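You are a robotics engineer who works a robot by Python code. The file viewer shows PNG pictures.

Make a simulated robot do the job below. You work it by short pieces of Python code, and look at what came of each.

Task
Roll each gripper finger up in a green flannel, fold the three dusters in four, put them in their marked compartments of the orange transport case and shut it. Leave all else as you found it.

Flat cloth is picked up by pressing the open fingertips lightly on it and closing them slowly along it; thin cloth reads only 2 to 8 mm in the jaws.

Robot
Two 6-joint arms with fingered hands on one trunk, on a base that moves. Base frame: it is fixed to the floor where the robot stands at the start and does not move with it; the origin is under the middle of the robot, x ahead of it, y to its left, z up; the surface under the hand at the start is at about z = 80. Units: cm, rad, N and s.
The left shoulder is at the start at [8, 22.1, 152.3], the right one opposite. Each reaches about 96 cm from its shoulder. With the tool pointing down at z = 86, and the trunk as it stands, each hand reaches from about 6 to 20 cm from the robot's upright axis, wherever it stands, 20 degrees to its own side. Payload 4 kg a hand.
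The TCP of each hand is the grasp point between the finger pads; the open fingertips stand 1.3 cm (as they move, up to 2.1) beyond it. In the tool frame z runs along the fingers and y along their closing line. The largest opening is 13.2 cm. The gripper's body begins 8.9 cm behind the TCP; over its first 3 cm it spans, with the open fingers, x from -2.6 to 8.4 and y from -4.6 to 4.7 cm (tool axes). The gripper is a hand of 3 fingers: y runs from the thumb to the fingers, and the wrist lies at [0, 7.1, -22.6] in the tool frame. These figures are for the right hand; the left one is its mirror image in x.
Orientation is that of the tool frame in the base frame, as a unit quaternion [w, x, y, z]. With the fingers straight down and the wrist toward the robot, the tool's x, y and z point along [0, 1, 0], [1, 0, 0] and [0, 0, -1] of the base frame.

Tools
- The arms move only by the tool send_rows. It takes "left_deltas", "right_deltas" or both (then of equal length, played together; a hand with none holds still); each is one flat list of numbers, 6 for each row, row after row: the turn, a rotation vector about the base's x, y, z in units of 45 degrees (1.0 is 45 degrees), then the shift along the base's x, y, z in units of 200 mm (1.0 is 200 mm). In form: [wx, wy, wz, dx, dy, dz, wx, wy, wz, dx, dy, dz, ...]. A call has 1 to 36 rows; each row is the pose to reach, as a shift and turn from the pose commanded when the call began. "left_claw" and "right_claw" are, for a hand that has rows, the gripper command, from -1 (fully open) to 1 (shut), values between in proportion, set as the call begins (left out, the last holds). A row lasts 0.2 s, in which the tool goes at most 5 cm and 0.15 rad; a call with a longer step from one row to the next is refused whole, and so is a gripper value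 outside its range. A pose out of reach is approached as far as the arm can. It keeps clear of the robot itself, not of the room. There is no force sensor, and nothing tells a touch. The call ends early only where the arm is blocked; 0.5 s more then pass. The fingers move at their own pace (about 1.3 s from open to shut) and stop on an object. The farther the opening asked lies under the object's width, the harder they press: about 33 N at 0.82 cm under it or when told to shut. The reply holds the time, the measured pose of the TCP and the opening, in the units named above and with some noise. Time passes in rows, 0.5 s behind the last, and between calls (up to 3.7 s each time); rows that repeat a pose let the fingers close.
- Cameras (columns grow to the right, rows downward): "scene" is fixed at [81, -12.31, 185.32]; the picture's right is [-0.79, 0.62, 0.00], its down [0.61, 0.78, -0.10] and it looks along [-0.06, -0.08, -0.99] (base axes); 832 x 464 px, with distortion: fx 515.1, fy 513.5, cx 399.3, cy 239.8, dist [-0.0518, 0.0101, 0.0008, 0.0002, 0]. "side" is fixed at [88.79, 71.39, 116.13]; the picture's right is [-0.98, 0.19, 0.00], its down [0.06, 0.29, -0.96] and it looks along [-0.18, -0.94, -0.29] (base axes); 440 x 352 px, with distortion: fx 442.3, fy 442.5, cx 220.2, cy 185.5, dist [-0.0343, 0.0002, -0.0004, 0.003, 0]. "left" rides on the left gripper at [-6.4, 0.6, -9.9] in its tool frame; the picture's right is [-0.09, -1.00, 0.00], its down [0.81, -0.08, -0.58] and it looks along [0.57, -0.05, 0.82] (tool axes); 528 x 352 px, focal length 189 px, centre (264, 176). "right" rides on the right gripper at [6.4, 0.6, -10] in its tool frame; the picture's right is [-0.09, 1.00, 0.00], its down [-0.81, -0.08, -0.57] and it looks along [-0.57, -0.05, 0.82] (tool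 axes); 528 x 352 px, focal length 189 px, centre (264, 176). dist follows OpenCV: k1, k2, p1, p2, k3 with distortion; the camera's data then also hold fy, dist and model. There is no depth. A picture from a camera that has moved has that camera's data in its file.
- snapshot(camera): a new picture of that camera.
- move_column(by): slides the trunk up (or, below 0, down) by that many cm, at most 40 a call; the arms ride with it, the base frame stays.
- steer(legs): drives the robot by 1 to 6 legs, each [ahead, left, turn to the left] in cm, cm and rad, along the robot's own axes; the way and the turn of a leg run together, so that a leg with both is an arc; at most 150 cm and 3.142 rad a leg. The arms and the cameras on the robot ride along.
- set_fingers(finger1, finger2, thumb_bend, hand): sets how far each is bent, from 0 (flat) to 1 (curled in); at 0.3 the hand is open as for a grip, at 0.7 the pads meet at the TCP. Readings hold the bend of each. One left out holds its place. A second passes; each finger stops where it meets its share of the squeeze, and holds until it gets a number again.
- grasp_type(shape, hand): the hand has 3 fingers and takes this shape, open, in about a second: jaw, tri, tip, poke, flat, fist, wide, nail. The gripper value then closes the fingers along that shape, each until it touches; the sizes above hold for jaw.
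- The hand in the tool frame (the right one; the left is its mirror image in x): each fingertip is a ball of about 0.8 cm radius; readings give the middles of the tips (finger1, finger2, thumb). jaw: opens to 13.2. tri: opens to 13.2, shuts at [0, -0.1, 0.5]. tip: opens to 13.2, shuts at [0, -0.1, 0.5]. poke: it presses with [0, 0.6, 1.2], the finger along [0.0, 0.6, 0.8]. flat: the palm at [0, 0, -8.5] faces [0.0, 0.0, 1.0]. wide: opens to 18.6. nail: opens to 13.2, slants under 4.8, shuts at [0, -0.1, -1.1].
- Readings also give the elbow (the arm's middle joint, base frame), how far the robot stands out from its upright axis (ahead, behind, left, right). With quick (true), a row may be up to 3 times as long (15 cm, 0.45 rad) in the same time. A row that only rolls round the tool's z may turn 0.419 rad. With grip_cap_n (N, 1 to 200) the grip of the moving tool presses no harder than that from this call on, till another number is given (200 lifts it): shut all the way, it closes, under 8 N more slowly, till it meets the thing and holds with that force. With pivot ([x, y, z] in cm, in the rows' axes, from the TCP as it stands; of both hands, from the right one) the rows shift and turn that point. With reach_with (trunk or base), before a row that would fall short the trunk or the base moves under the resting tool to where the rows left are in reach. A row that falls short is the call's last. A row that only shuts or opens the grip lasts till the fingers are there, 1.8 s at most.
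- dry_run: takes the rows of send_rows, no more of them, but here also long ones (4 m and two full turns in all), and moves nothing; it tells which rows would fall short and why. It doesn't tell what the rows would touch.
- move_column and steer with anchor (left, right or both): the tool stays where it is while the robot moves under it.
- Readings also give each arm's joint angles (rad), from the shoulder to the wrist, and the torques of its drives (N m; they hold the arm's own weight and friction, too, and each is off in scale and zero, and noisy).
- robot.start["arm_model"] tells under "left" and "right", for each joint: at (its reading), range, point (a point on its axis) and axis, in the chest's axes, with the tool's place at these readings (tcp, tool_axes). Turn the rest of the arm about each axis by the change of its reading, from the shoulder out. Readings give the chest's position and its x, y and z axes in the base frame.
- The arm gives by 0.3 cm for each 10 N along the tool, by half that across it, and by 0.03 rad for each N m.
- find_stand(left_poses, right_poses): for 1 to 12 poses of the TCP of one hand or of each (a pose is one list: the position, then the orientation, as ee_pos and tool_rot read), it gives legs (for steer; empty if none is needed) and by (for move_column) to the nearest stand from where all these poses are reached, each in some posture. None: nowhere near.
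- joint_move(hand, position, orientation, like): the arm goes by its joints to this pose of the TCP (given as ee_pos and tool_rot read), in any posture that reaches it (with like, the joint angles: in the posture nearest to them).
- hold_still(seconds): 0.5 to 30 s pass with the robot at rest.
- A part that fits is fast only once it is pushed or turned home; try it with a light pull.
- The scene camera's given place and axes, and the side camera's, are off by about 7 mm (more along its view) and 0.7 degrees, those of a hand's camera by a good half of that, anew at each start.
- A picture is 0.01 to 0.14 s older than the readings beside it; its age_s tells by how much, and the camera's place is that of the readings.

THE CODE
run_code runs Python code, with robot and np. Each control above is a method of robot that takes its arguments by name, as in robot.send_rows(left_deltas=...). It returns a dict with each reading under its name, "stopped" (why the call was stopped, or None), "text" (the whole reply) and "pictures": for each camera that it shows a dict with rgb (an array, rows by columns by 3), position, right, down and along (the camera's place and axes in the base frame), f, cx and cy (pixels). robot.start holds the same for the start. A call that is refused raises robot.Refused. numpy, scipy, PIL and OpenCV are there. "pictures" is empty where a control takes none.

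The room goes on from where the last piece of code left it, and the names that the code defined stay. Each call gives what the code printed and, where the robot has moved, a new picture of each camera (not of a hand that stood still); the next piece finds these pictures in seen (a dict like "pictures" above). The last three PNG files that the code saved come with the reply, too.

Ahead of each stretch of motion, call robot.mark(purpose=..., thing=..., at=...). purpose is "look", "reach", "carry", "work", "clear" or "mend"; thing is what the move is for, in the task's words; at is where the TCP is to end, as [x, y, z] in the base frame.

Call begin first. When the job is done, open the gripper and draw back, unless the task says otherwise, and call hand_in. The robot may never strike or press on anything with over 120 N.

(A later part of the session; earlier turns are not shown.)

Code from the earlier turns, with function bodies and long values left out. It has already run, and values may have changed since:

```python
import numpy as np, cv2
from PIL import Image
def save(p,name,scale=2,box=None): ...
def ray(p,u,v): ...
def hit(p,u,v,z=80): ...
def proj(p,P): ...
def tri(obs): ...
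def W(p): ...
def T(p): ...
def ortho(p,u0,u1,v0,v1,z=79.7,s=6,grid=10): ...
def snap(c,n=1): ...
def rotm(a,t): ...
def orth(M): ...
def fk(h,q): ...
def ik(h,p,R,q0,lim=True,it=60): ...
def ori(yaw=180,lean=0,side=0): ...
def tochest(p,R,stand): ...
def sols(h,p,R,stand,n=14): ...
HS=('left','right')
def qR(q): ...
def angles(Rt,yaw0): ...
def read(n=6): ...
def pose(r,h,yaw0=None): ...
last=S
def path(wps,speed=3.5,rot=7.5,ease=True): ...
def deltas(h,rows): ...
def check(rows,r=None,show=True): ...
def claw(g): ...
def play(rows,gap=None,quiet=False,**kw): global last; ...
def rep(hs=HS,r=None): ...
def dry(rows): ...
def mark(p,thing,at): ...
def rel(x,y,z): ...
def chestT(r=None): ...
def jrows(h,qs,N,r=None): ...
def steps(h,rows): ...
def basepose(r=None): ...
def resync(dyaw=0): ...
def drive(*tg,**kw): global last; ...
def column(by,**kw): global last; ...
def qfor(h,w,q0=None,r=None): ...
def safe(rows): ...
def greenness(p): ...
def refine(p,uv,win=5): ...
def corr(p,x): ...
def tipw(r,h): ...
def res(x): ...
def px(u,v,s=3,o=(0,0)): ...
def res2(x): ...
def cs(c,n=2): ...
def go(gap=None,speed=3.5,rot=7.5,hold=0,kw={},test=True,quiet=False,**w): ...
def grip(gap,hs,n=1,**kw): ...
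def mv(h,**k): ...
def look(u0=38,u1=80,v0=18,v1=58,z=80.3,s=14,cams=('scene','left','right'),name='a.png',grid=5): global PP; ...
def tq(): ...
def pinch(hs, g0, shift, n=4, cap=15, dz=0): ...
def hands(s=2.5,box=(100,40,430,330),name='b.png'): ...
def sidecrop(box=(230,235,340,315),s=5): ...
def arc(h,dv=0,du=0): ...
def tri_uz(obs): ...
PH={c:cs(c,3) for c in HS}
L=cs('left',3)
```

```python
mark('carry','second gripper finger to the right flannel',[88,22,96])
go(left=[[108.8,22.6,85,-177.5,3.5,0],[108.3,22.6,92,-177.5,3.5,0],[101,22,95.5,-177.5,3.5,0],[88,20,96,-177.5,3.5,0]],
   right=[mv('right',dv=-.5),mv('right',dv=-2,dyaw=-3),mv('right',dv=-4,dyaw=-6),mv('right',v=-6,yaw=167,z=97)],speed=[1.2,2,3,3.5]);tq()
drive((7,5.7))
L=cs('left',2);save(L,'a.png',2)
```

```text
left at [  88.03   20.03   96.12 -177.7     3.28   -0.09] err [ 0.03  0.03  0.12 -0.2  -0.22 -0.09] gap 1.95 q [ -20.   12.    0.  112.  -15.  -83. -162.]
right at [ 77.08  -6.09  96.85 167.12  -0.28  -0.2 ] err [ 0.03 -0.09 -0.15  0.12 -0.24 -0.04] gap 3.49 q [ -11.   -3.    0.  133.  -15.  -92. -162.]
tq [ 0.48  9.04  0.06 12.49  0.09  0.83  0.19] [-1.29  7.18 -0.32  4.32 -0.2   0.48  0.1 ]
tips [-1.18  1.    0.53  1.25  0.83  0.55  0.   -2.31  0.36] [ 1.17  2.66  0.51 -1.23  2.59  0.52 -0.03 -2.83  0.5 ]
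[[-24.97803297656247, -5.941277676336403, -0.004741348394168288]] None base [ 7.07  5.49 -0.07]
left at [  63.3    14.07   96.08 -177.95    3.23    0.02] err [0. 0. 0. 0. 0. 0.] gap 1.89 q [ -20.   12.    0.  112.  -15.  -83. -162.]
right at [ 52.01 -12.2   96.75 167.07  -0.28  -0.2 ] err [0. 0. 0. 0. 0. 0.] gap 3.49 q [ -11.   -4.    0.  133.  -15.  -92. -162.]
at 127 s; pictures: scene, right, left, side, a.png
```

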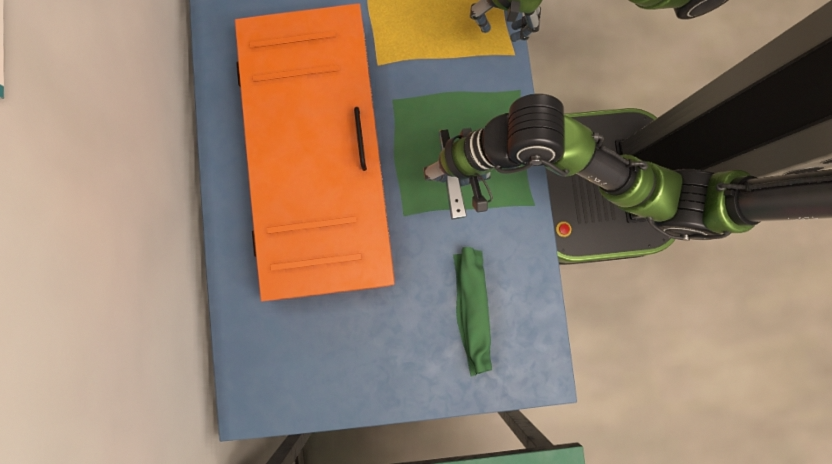

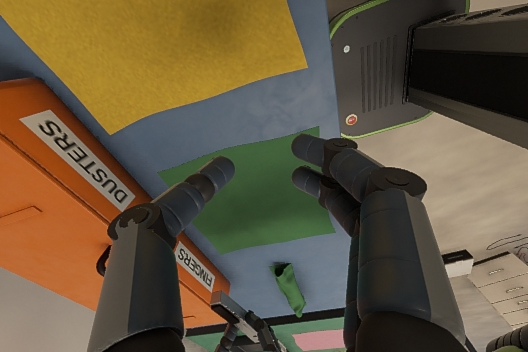

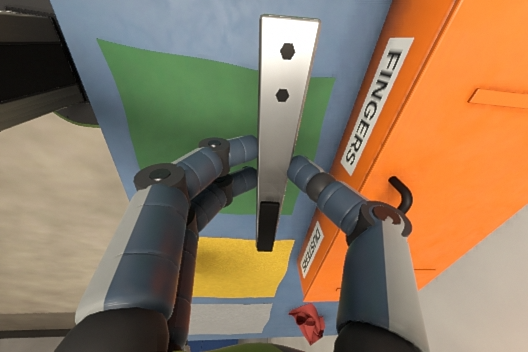

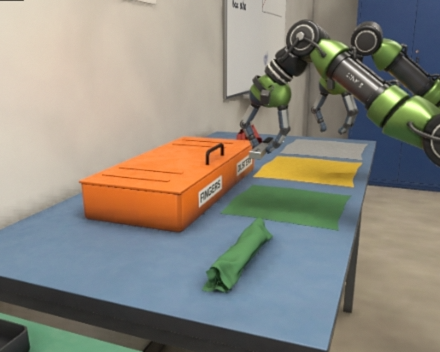

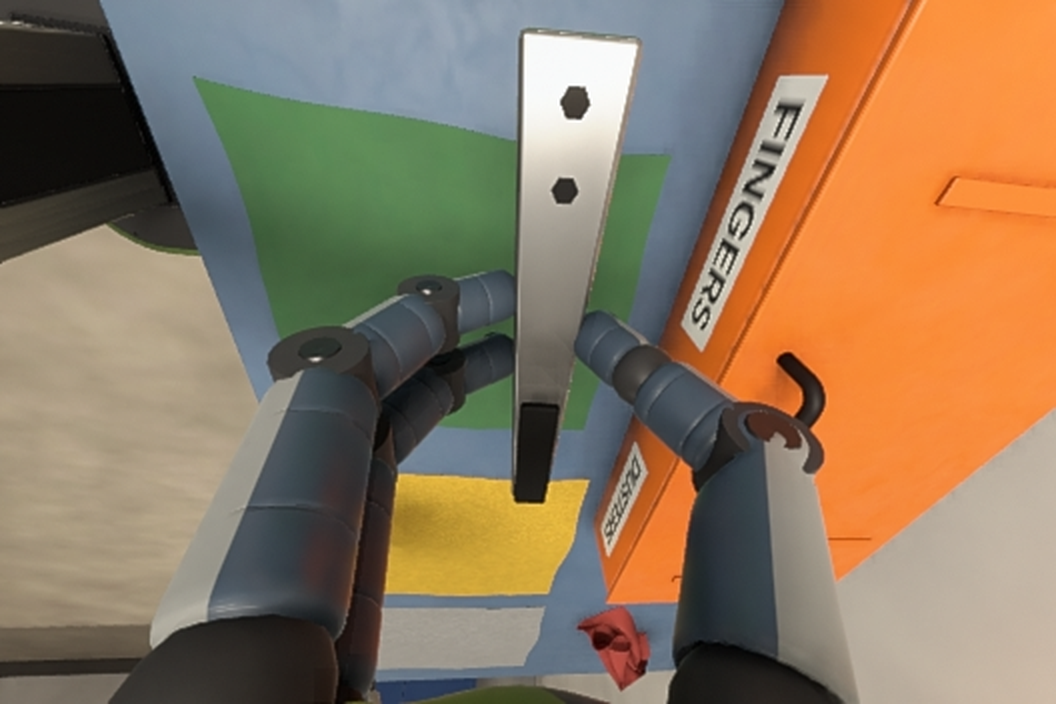

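```python
PL2=L;pl=pose(last,'left')
a=T(hit(L,*px(580,35,2),pl[2]+0.25));b=T(hit(L,*px(530,502,2),pl[2]+0.45));c=(a+b)/2
ang=np.degrees(np.arctan2(-(a-b)[0],(a-b)[1]));print(a,b,ang,c-pl[:3])
yl=pl[3]-ang+0.4;off=(c-pl[:3])[:2];tg=np.array([55.3,5.75])-off;print(yl,tg)
mark('carry','second gripper finger onto the right flannel',[*tg,81.7])
go(left=[[tg[0]+2,tg[1]+1.5,87,yl,3.3,0],[*tg,83.5,yl,3.3,0],[*tg,81.7,yl,3.3,0]],right=[[51,-12.2,93,167,0,0],[50,-12.2,91,167,0,0],[50,-12.2,90,167,0,0]],speed=[3.5,2,0.9]);tq()
mark('clear','second gripper finger',[53,9,86])
grip(3.6,['left'])
mark('reach','near edge of the right flannel',[49,15.6,83.3])
go(left=[[tg[0]+0.2,tg[1]+.4,85.2,yl,3,0],[51.5,12.5,86,-180,0,0],[49.0,15.7,83.3,-180,-1.5,0]],right=[[50,-11,89,170,0,0],[49.5,-7,86.5,177,0,0],[48.9,-4.1,83.3,180,-1.5,0]],gap=3.6,speed=[2.2,3,2.5])
look(40,76,-12,24,s=16)
```

```text
[63.3  21.34 96.33] [64.4   5.45 96.53] 3.96804680699805 [ 0.55 -0.67  0.35]
-181.5229654809776 [54.75  6.42]
left at [  54.46    6.46   81.74 -181.49    3.18   -0.04] err [-0.29  0.04  0.04  0.03 -0.12 -0.04] gap 1.92 q [ -34.   -1.    0.  103.  -24.  -65. -144.]
right at [ 50.08 -12.13  90.09 167.12   0.13  -0.19] err [ 0.08  0.07  0.09  0.12  0.13 -0.19] gap 3.49 q [ -12.  -12.    0.  128.  -16.  -79. -158.]
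tq [ 0.4   5.95 -0.11 13.04 -0.19  0.96  0.25] [-1.    5.18 -0.38  4.87 -0.19  0.36  0.08]
tips [-1.22  1.03  0.43  1.25  0.83  0.55  0.   -2.48  0.31] [ 1.17  2.66  0.51 -1.23  2.59  0.52 -0.03 -2.83  0.5 ]
left at [  54.45    6.43   81.71 -181.6     3.28    0.02] err [-0.3   0.01  0.01 -0.07 -0.02  0.02] gap 3.74 q [ -35.   -1.    0.  103.  -24.  -65. -144.]
left at [  48.75   15.73   83.29 -179.96   -1.55    0.2 ] err [-0.25  0.03 -0.01  0.04 -0.05  0.2 ] gap 3.69 q [ -24.  -13.    0.  118.  -16.  -70. -155.]
right at [ 48.96  -4.13  83.19 180.2   -1.44  -0.  ] err [ 0.06 -0.03 -0.11  0.2   0.06 -0.  ] gap 3.49 q [ -24.  -12.    0.  117.  -16.  -70. -155.]
at 133 s; pictures: scene, right, left, side, a.png
```

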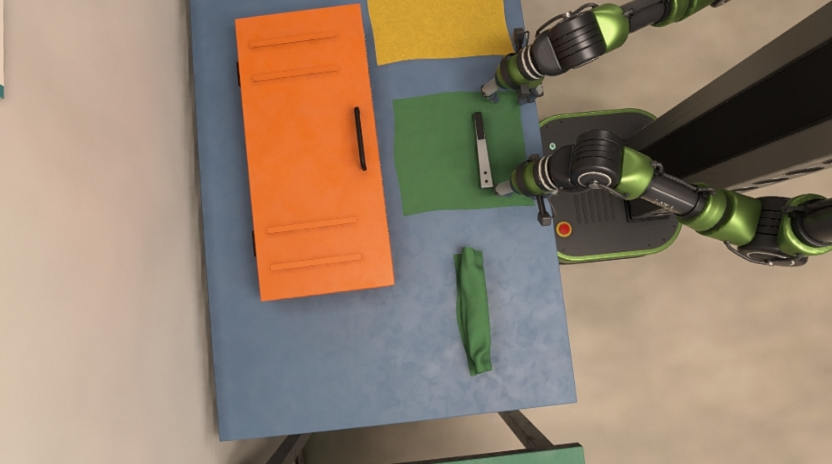

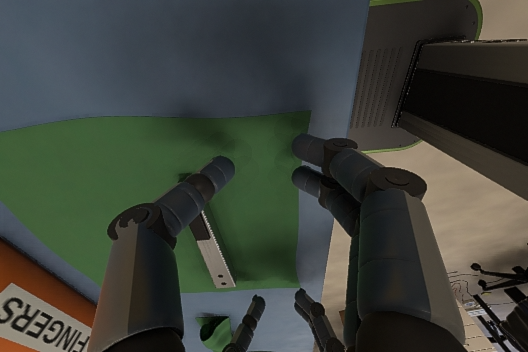

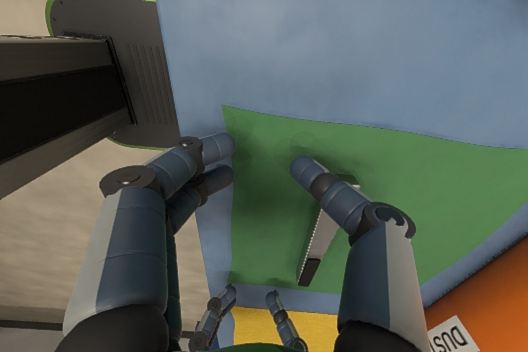

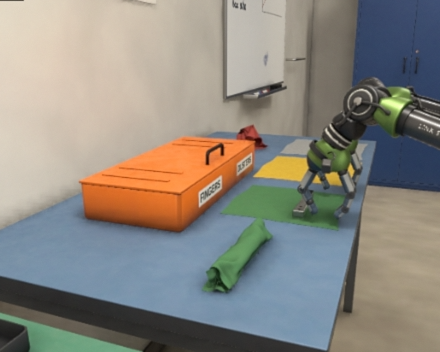

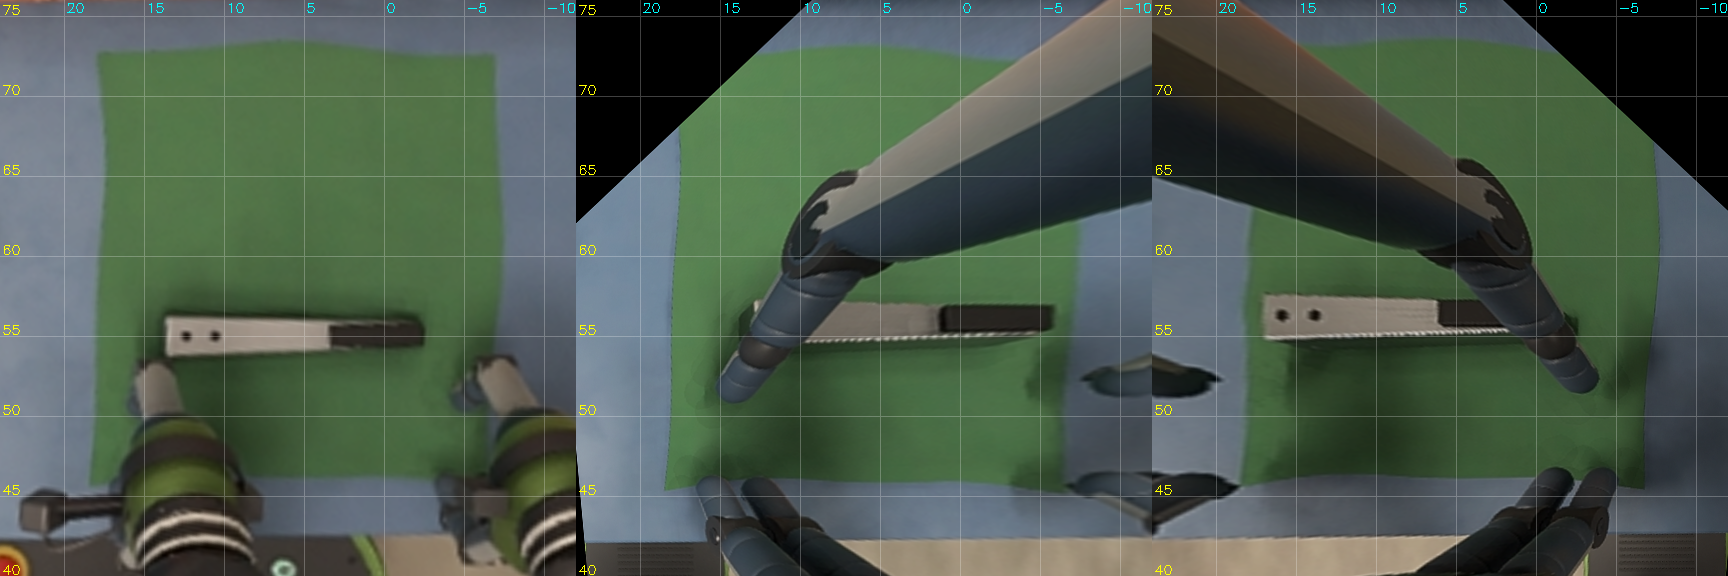

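```python
mark('work','pinch the near edge of the right flannel',[51,15.6,81.2])
go(left=[mv('left',du=0.35,v=15.5,z=82.2),mv('left',du=0.35,v=15.5,z=81.15)],right=[mv('right',v=-3.9,z=82.2),mv('right',v=-3.9,z=81.15)],speed=[1,0.7],test=False);tq()
def pinch(sh,n=7,cap=7.5):
    rows={}
    for h,s in sh.items():
        rows[h]=np.array([mv(h,du=s[0]*f,dv=s[1]*f) for f in ([0.4,0.75]+[1]*(n-2))])
    play(rows,0,grip_cap_n=cap);tq()
pinch({h:(1.7,0) for h in HS},6)
hands(name='a.png')
```

```text
left at [  49.22   15.47   81.45 -179.96   -1.19    0.26] err [-0.13 -0.03  0.3   0.04  0.31  0.26] gap 3.69 q [ -24.  -12.    0.  114.  -16.  -66. -154.]
right at [ 49.04  -3.93  81.51 179.94  -0.96  -0.4 ] err [ 0.14 -0.03  0.36 -0.06  0.54 -0.4 ] gap 3.56 q [ -25.  -13.    0.  114.  -16.  -66. -153.]
tq [ 0.51  0.41 -0.08  9.04  0.22  0.17  0.31] [-1.99  2.27 -0.36  2.24  0.22 -0.25  0.19]
tips [-1.15  2.59  0.49  1.28  2.61  0.45  0.03 -2.67  0.32] [ 1.17  2.66  0.51 -1.23  2.59  0.52  0.01 -2.66  0.45]
left at [  50.81   15.48   81.55 -179.96   -1.29    0.21] err [-0.24 -0.02  0.4   0.04  0.21  0.21] gap 0.03 q [ -23.  -10.    0.  112.  -15.  -67. -155.]
right at [ 50.53  -3.77  81.69 180.09  -1.17  -0.25] err [-0.07  0.13  0.54  0.09  0.33 -0.25] gap 0.02 q [ -23.  -10.    0.  112.  -16.  -66. -155.]
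tq [ 1.22  1.37 -0.03  6.45  0.09  0.44  0.22] [-1.27  3.53 -0.41  1.74  0.18 -0.18  0.1 ]
tips [-1.23  0.53  0.59  1.2   0.49  0.61 -0.02 -0.84  0.37] [ 1.23  0.53  0.56 -1.26  0.51  0.65  0.   -0.76  0.47]
at 136 s; pictures: scene, right, left, side, a.png
```

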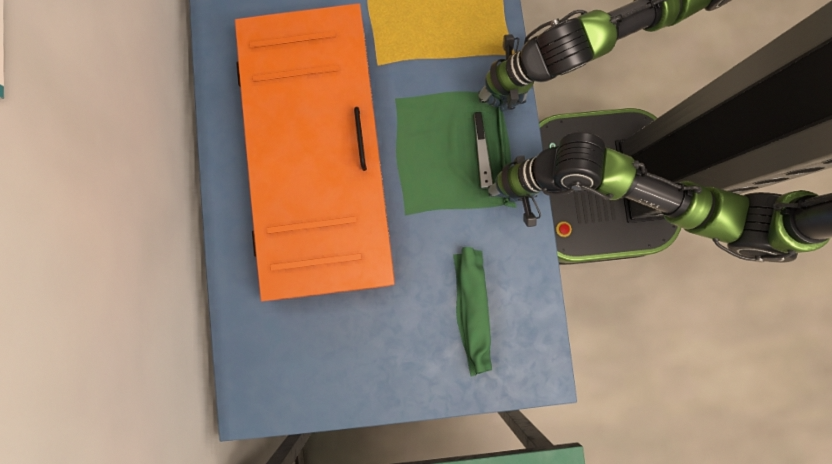

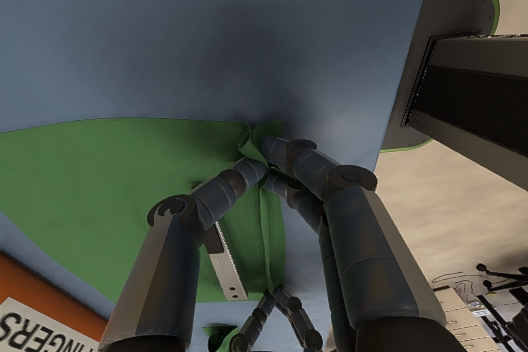

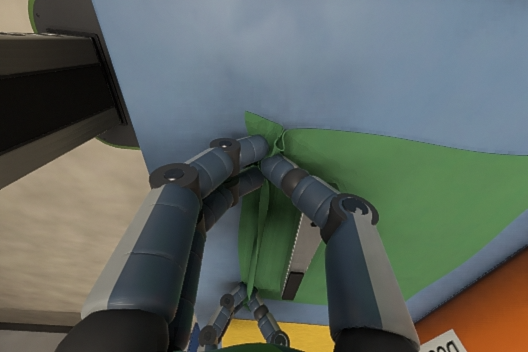

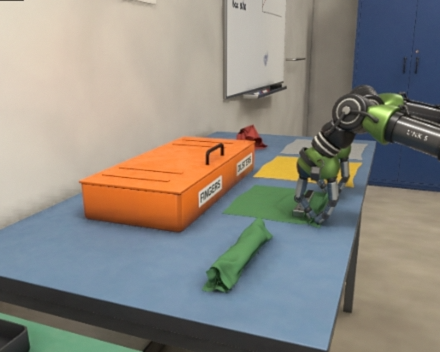

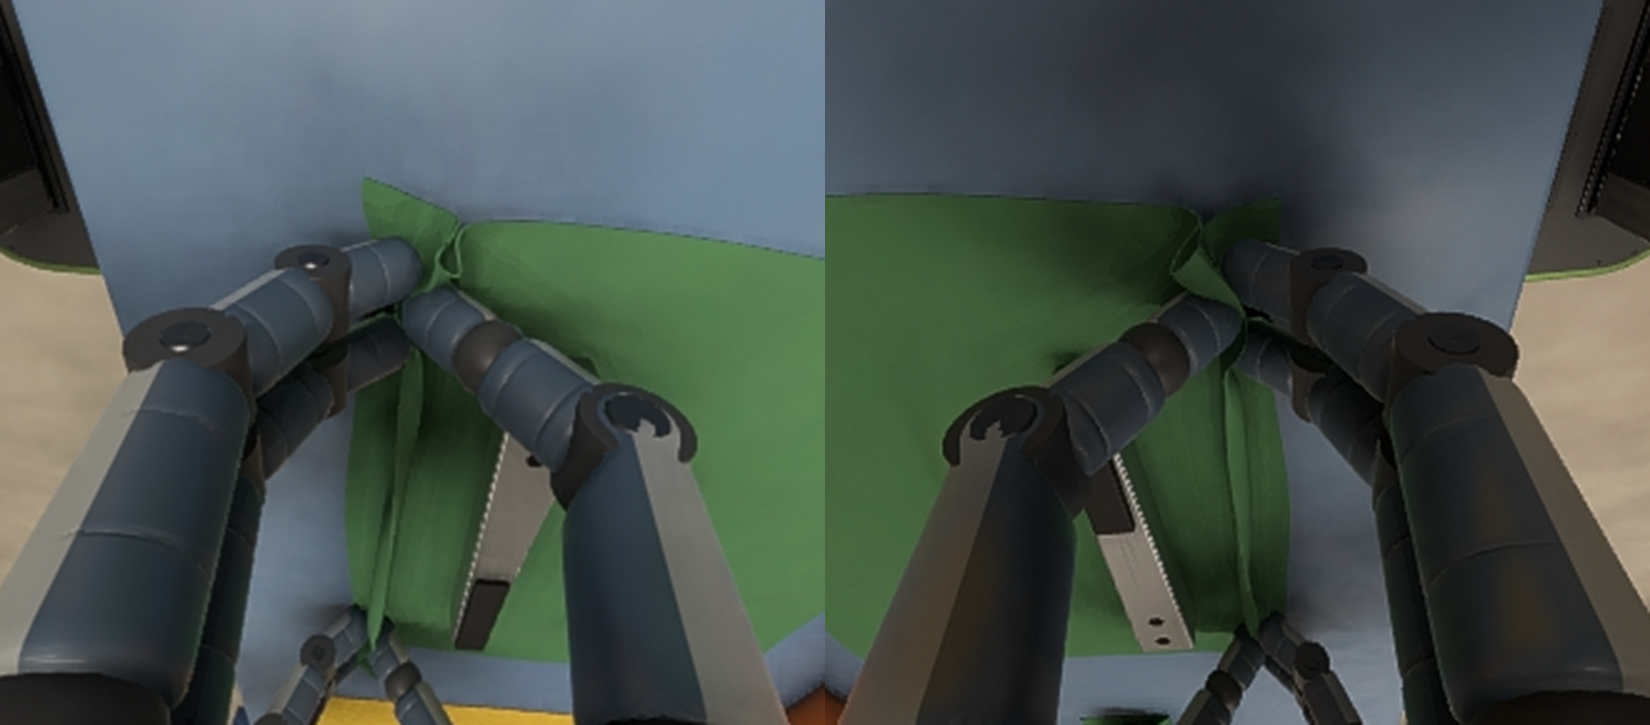

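```python
mark('work','fold the near edge of the right flannel over the finger',[58.6,15.5,82.7])
def arc2(h,pts):return [mv(h,u=u,z=z,lean=l) for u,z,l in pts]
pts=[(51.6,83.6,-2),(53.6,84.9,-9),(56.2,84.7,-18),(58.0,83.6,-24),(58.8,82.7,-27)]
go(left=arc2('left',pts),right=arc2('right',pts),speed=0.9,rot=4,gap=0,kw={'grip_cap_n':12});tq()
hands(name='a.png')
mark('clear','near edge of the right flannel',[66,14,86])
grip(2.6,HS)
mark('reach','far edge of the right flannel',[68,14.3,85])
go(left=[mv('left',u=59.6,dv=0.4,z=85.5,lean=-20),mv('left',u=65,v=14.6,z=86.5,lean=-5),mv('left',u=67.8,v=14.3,z=84.5,lean=-1.5)],right=[mv('right',u=59.6,dv=-0.4,z=85.5,lean=-20),mv('right',u=65,v=-3,z=86.5,lean=-5),mv('right',u=68,v=-2.7,z=84.5,lean=-1.5)],speed=2,gap=3.6)
look(48,82,-12,24,s=16,name='b.png');hands(name='c.png',box=(40,30,490,330),s=1.8)
```

```text
left at [  58.45   15.38   82.95 -180.05  -26.91   -0.05] err [-0.35 -0.12  0.25 -0.05  0.09 -0.05] gap 0.03 q [ -15.   17.    0.   84.   -3.  -88. -166.]
right at [ 58.59  -3.82  82.9  180.09 -27.12  -0.13] err [-0.21  0.08  0.2   0.09 -0.12 -0.13] gap 0.02 q [ -15.   17.    0.   84.   -3.  -88. -166.]
tq [ 1.3   8.72 -0.04  9.75 -0.15  0.29  0.17] [ 0.16 14.97 -0.36  3.86 -0.43  0.04 -0.1 ]
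tips [-1.21  0.39  0.45  1.23  0.55  0.48  0.03 -0.62  0.38] [ 1.23  0.53  0.56 -1.15  0.42  0.63  0.01 -0.58  0.42]
left at [  58.5    15.45   82.64 -180.09  -26.96   -0.22] err [-0.3  -0.05 -0.06 -0.09  0.04 -0.22] gap 2.75 q [ -15.   17.    0.   84.   -3.  -88. -166.]
right at [ 58.61  -3.87  82.85 179.98 -26.97   0.06] err [-0.19  0.03  0.15 -0.02  0.03  0.06] gap 2.51 q [ -15.   17.    0.   84.   -3.  -88. -166.]
left at [  67.53   14.28   84.56 -179.9    -1.34    0.05] err [-0.27 -0.02  0.06  0.1   0.16  0.05] gap 3.69 q [ -17.   15.    0.   89.  -11.  -66. -162.]
right at [ 68.    -2.84  84.59 180.04  -1.54  -0.06] err [ 0.   -0.14  0.09  0.04 -0.04 -0.06] gap 3.48 q [ -16.   16.    0.   88.  -11.  -66. -163.]
at 143 s; pictures: scene, right, left, side, a.png, b.png, c.png
```

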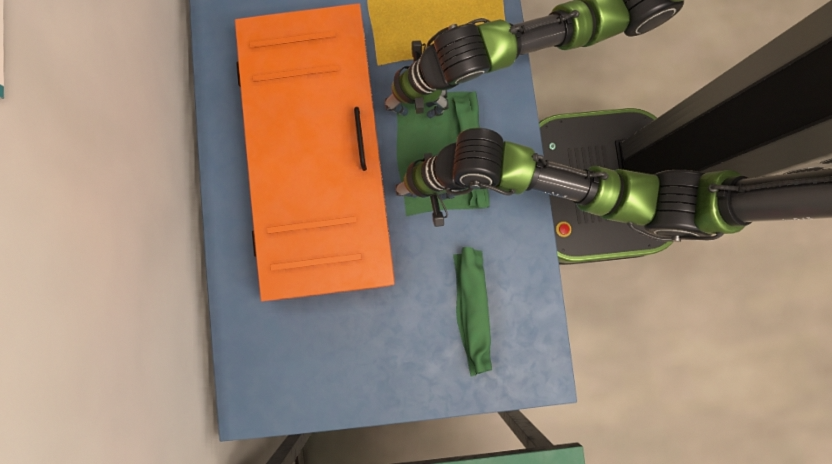

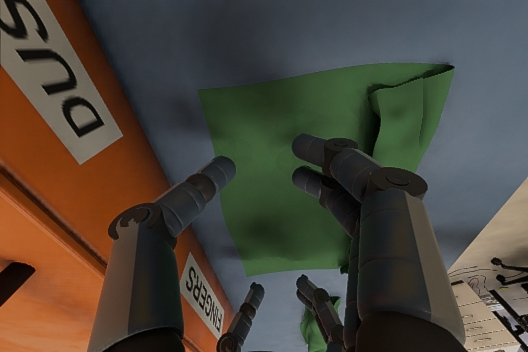

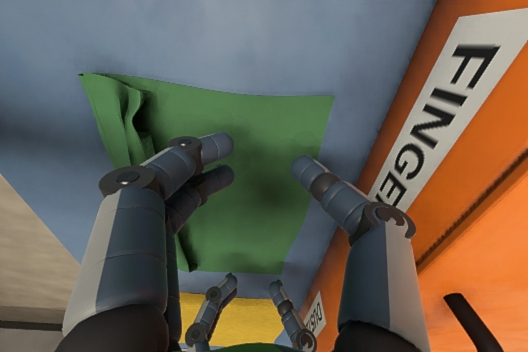

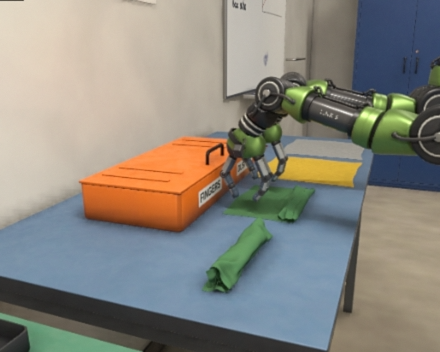

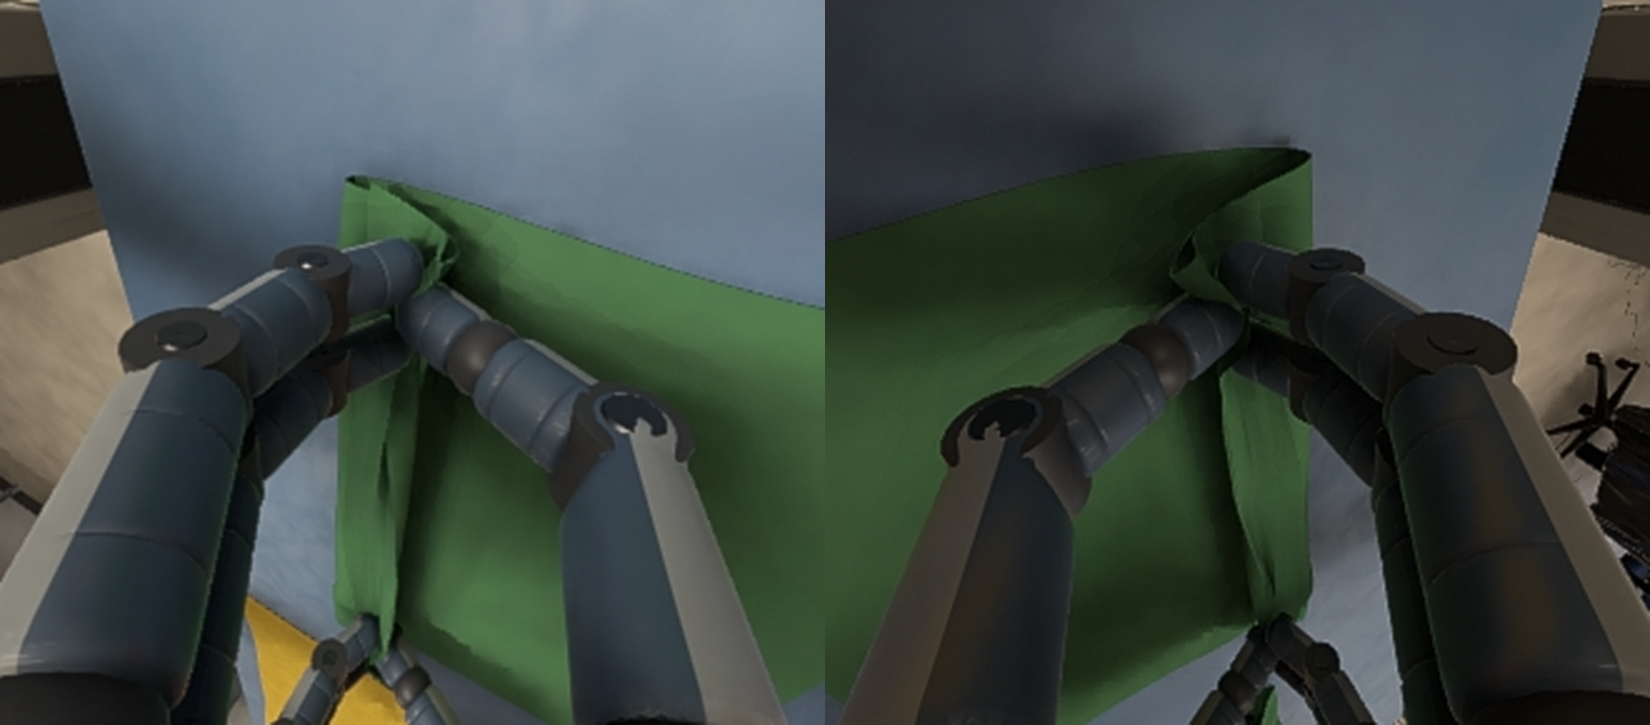

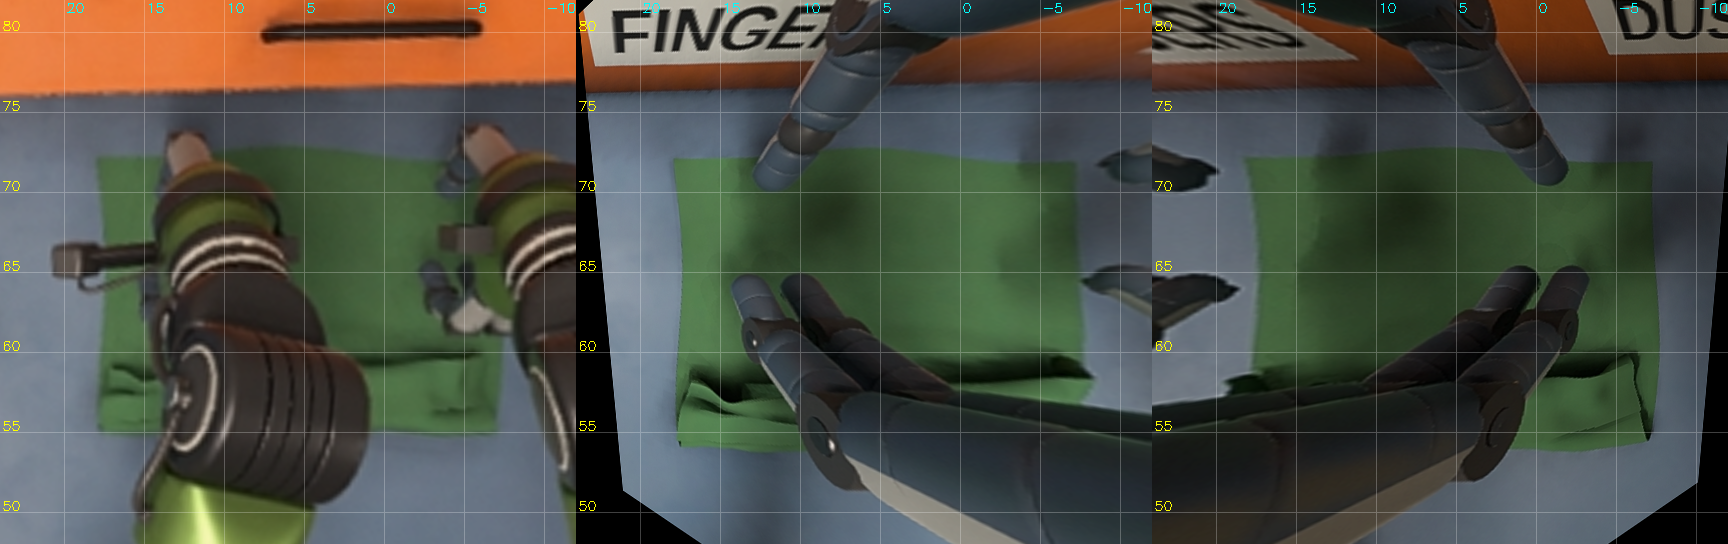

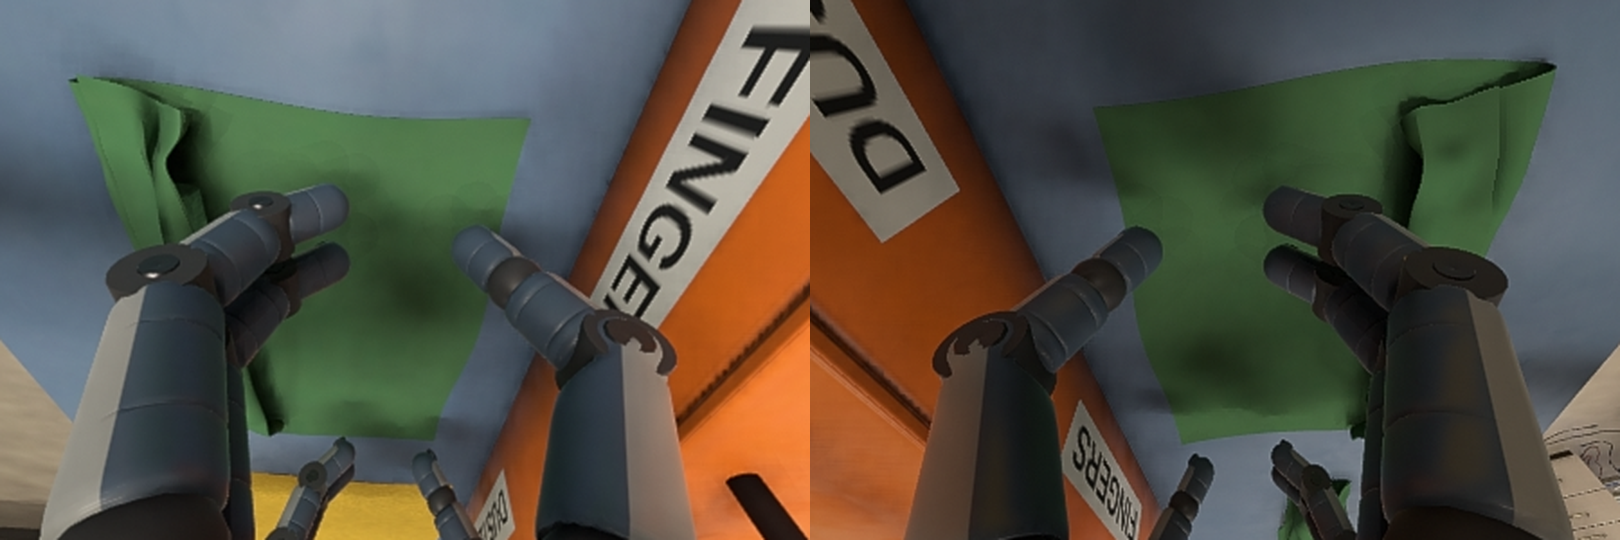

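```python
mark('work','pinch the far edge of the right flannel',[67,14.3,81.2])
go(left=[mv('left',u=69.1,z=82.2),mv('left',u=69.1,z=81.15)],right=[mv('right',u=68.8,z=82.2),mv('right',u=68.8,z=81.15)],speed=[1.2,0.7],test=False);tq()
pinch({h:(-2,0) for h in HS},6)
hands(name='a.png')
```

```text
left at [  69.     14.25   81.49 -179.9    -0.72    0.13] err [-0.1  -0.05  0.34  0.1   0.78  0.13] gap 3.71 q [ -16.   17.    0.   81.  -12.  -60. -161.]
right at [ 68.77  -2.6   81.46 179.94  -1.28  -0.05] err [-0.03  0.1   0.31 -0.06  0.22 -0.05] gap 3.56 q [ -16.   17.    0.   81.  -12.  -61. -161.]
tq [0.48 8.04 0.6  8.65 0.17 0.2  0.3 ] [-1.54 12.82 -0.39  2.98  0.03  0.08  0.2 ]
tips [-1.16  2.56  0.51  1.19  2.59  0.5   0.01 -2.67  0.41] [ 1.24  2.59  0.47 -1.2   2.54  0.55  0.03 -2.6   0.36]
left at [  67.16   14.06   81.5  -179.9    -0.77   -0.03] err [ 0.06 -0.24  0.35  0.1   0.73 -0.03] gap 0.01 q [ -17.   14.    0.   85.  -12.  -61. -161.]
right at [ 66.99  -2.56  81.69 180.2   -1.28  -0.05] err [ 0.19  0.14  0.54  0.2   0.22 -0.05] gap 0.0 q [ -17.   14.    0.   85.  -12.  -62. -161.]
tq [ 0.59  5.65  0.    7.21  0.19 -0.24  0.24] [-0.91 10.99 -0.51  2.66 -0.01 -0.17  0.04]
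tips [-1.21  0.37  0.57  1.18  0.43  0.63 -0.06 -0.85  0.39] [ 1.22  0.36  0.68 -1.22  0.43  0.78  0.02 -0.96  0.49]
at 146 s; pictures: scene, right, left, side, a.png
```

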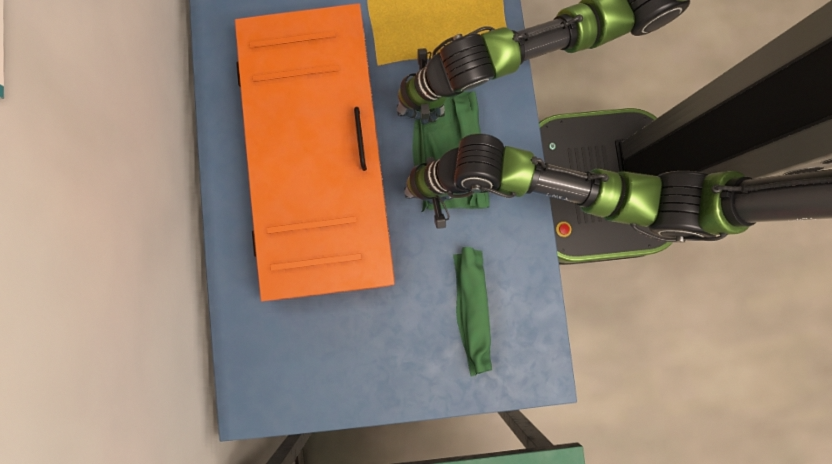

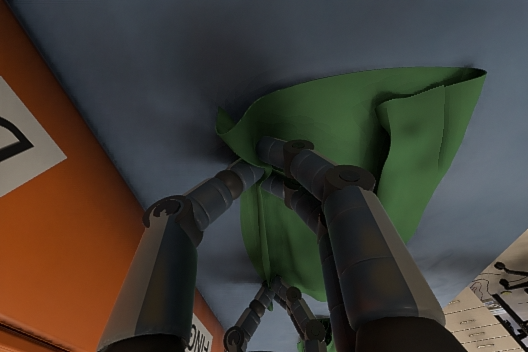

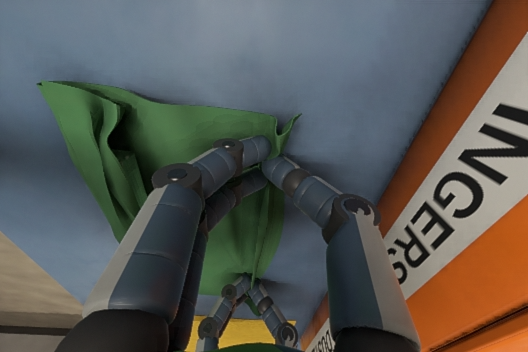

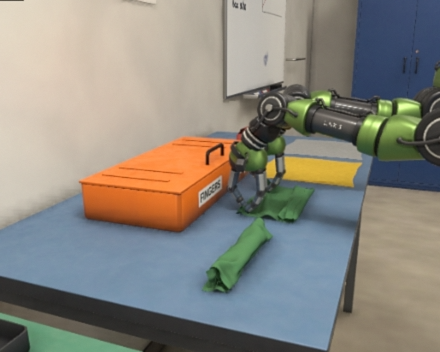

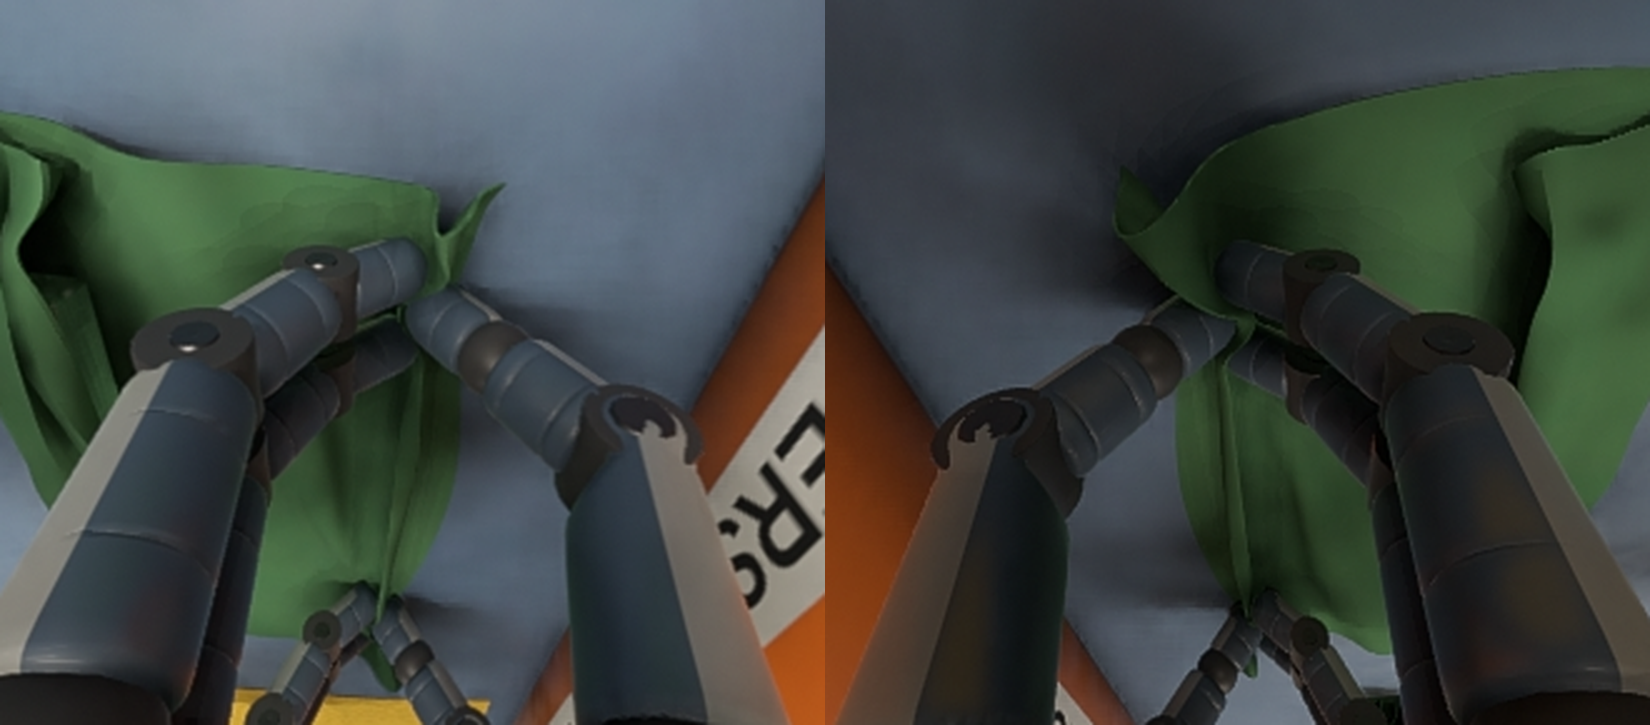

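```python
mark('work','wind the right flannel over the finger',[48.8,14.3,82.1])
pts=[(66.3,84.2,0),(63.6,87.8,3),(58.5,90.2,9),(53.3,89,15),(49.9,85.6,19),(49.0,82.2,18)]
go(left=arc2('left',pts),right=arc2('right',pts),speed=1.4,rot=4);tq()
hands(name='a.png');Image.fromarray(ortho(cs('scene'),44,66,-12,24,81,24,5)).save('b.png')
```

```text
left at [  48.97   14.12   82.13 -179.86   18.5    -0.21] err [-0.03 -0.18 -0.07  0.14  0.5  -0.21] gap 0.01 q [ -35.  -22.    0.  117.  -40.  -49. -132.]
right at [ 48.83  -2.63  82.25 180.2   18.23   0.03] err [-0.17  0.07  0.05  0.2   0.23  0.03] gap 0.0 q [ -34.  -22.    0.  117.  -39.  -49. -132.]
tq [ 1.    0.06 -0.09 12.66 -0.24  0.46  0.1 ] [-0.98  2.61 -0.3   4.73 -0.8   0.15 -0.01]
tips [-1.2   0.24  0.64  1.22  0.28  0.55 -0.02 -0.76  0.42] [ 1.15  0.42  0.61 -1.14  0.32  0.56 -0.1  -0.83  0.49]
at 151 s; pictures: scene, right, left, side, a.png, b.png
```

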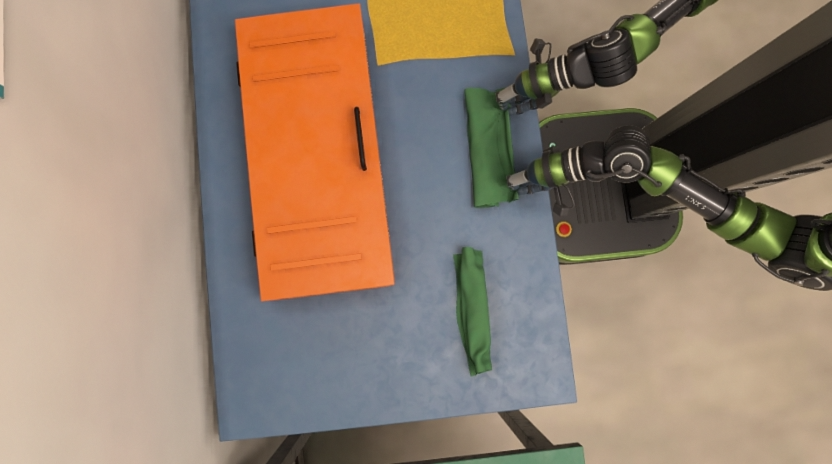

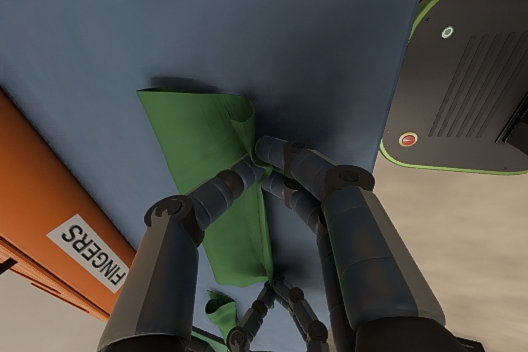

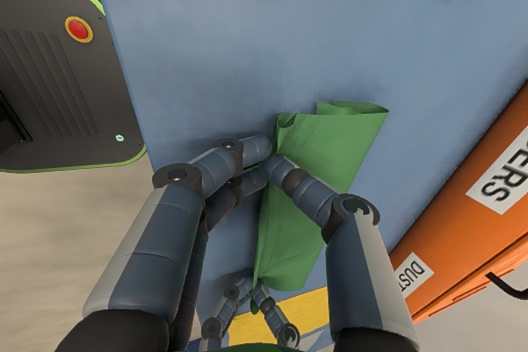

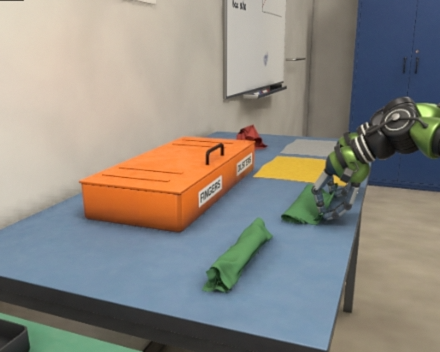

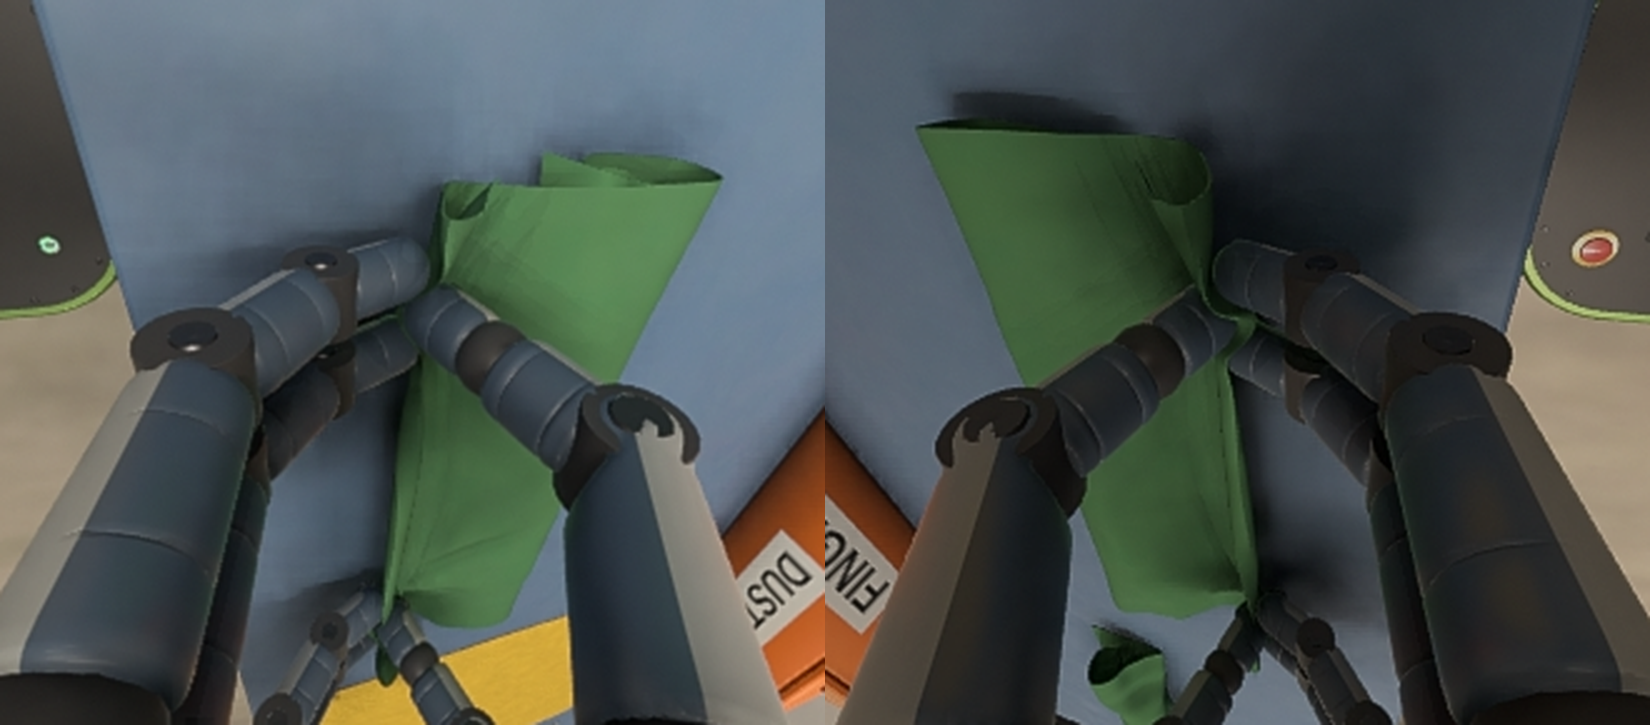

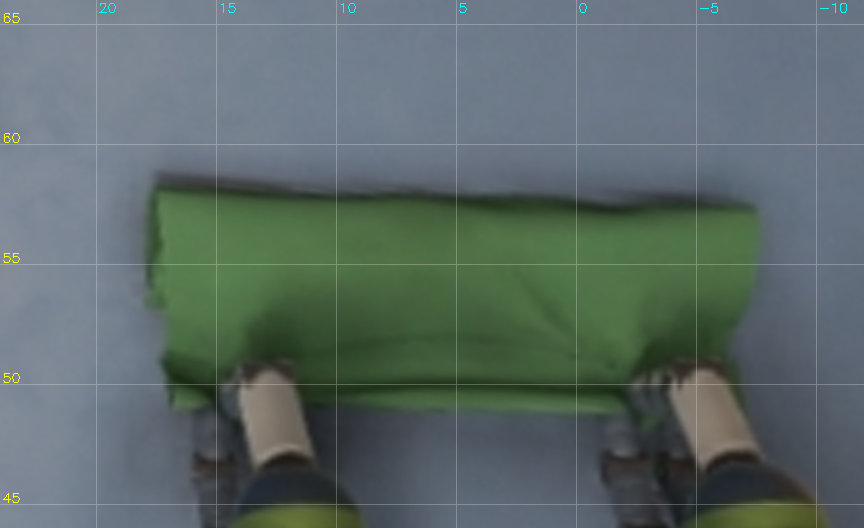

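```python
mark('clear','far edge of the right flannel',[50,15,85.5])
grip(2.4,HS)
mark('reach','ends of the second roll',[55.6,16,84.5])
go(left=[mv('left',u=48.8,z=85,lean=12),mv('left',u=53,v=15.6,z=86.3,lean=2),mv('left',u=55.6,v=16,z=85,lean=-2.5)],right=[mv('right',u=48.8,z=85,lean=12),mv('right',u=53,v=-4.3,z=86.3,lean=2),mv('right',u=55.3,v=-4.8,z=85,lean=-2.5)],speed=2,gap=None)
look(44,66,-12,24,s=16,z=81);hands(name='c.png')
```

```text
left at [  48.75   14.35   82.05 -179.87   18.35   -0.17] err [-0.25  0.05 -0.15  0.13  0.35 -0.17] gap 2.55 q [ -34.  -22.    0.  117.  -40.  -49. -132.]
right at [ 48.82  -2.68  82.26 180.2   18.23   0.03] err [-0.18  0.02  0.06  0.2   0.23  0.03] gap 2.55 q [ -34.  -22.    0.  117.  -39.  -49. -132.]
left at [  55.39   15.77   85.11 -179.81   -2.25   -0.19] err [-0.21 -0.23  0.11  0.19  0.25 -0.19] gap 2.54 q [ -20.   -2.    0.  111.  -13.  -73. -160.]
right at [ 55.23  -4.82  85.15 179.94  -2.4   -0.15] err [-0.07 -0.02  0.15 -0.06  0.1  -0.15] gap 2.59 q [ -19.   -3.    0.  111.  -12.  -73. -161.]
at 154 s; pictures: scene, right, left, side, a.png, c.png
```

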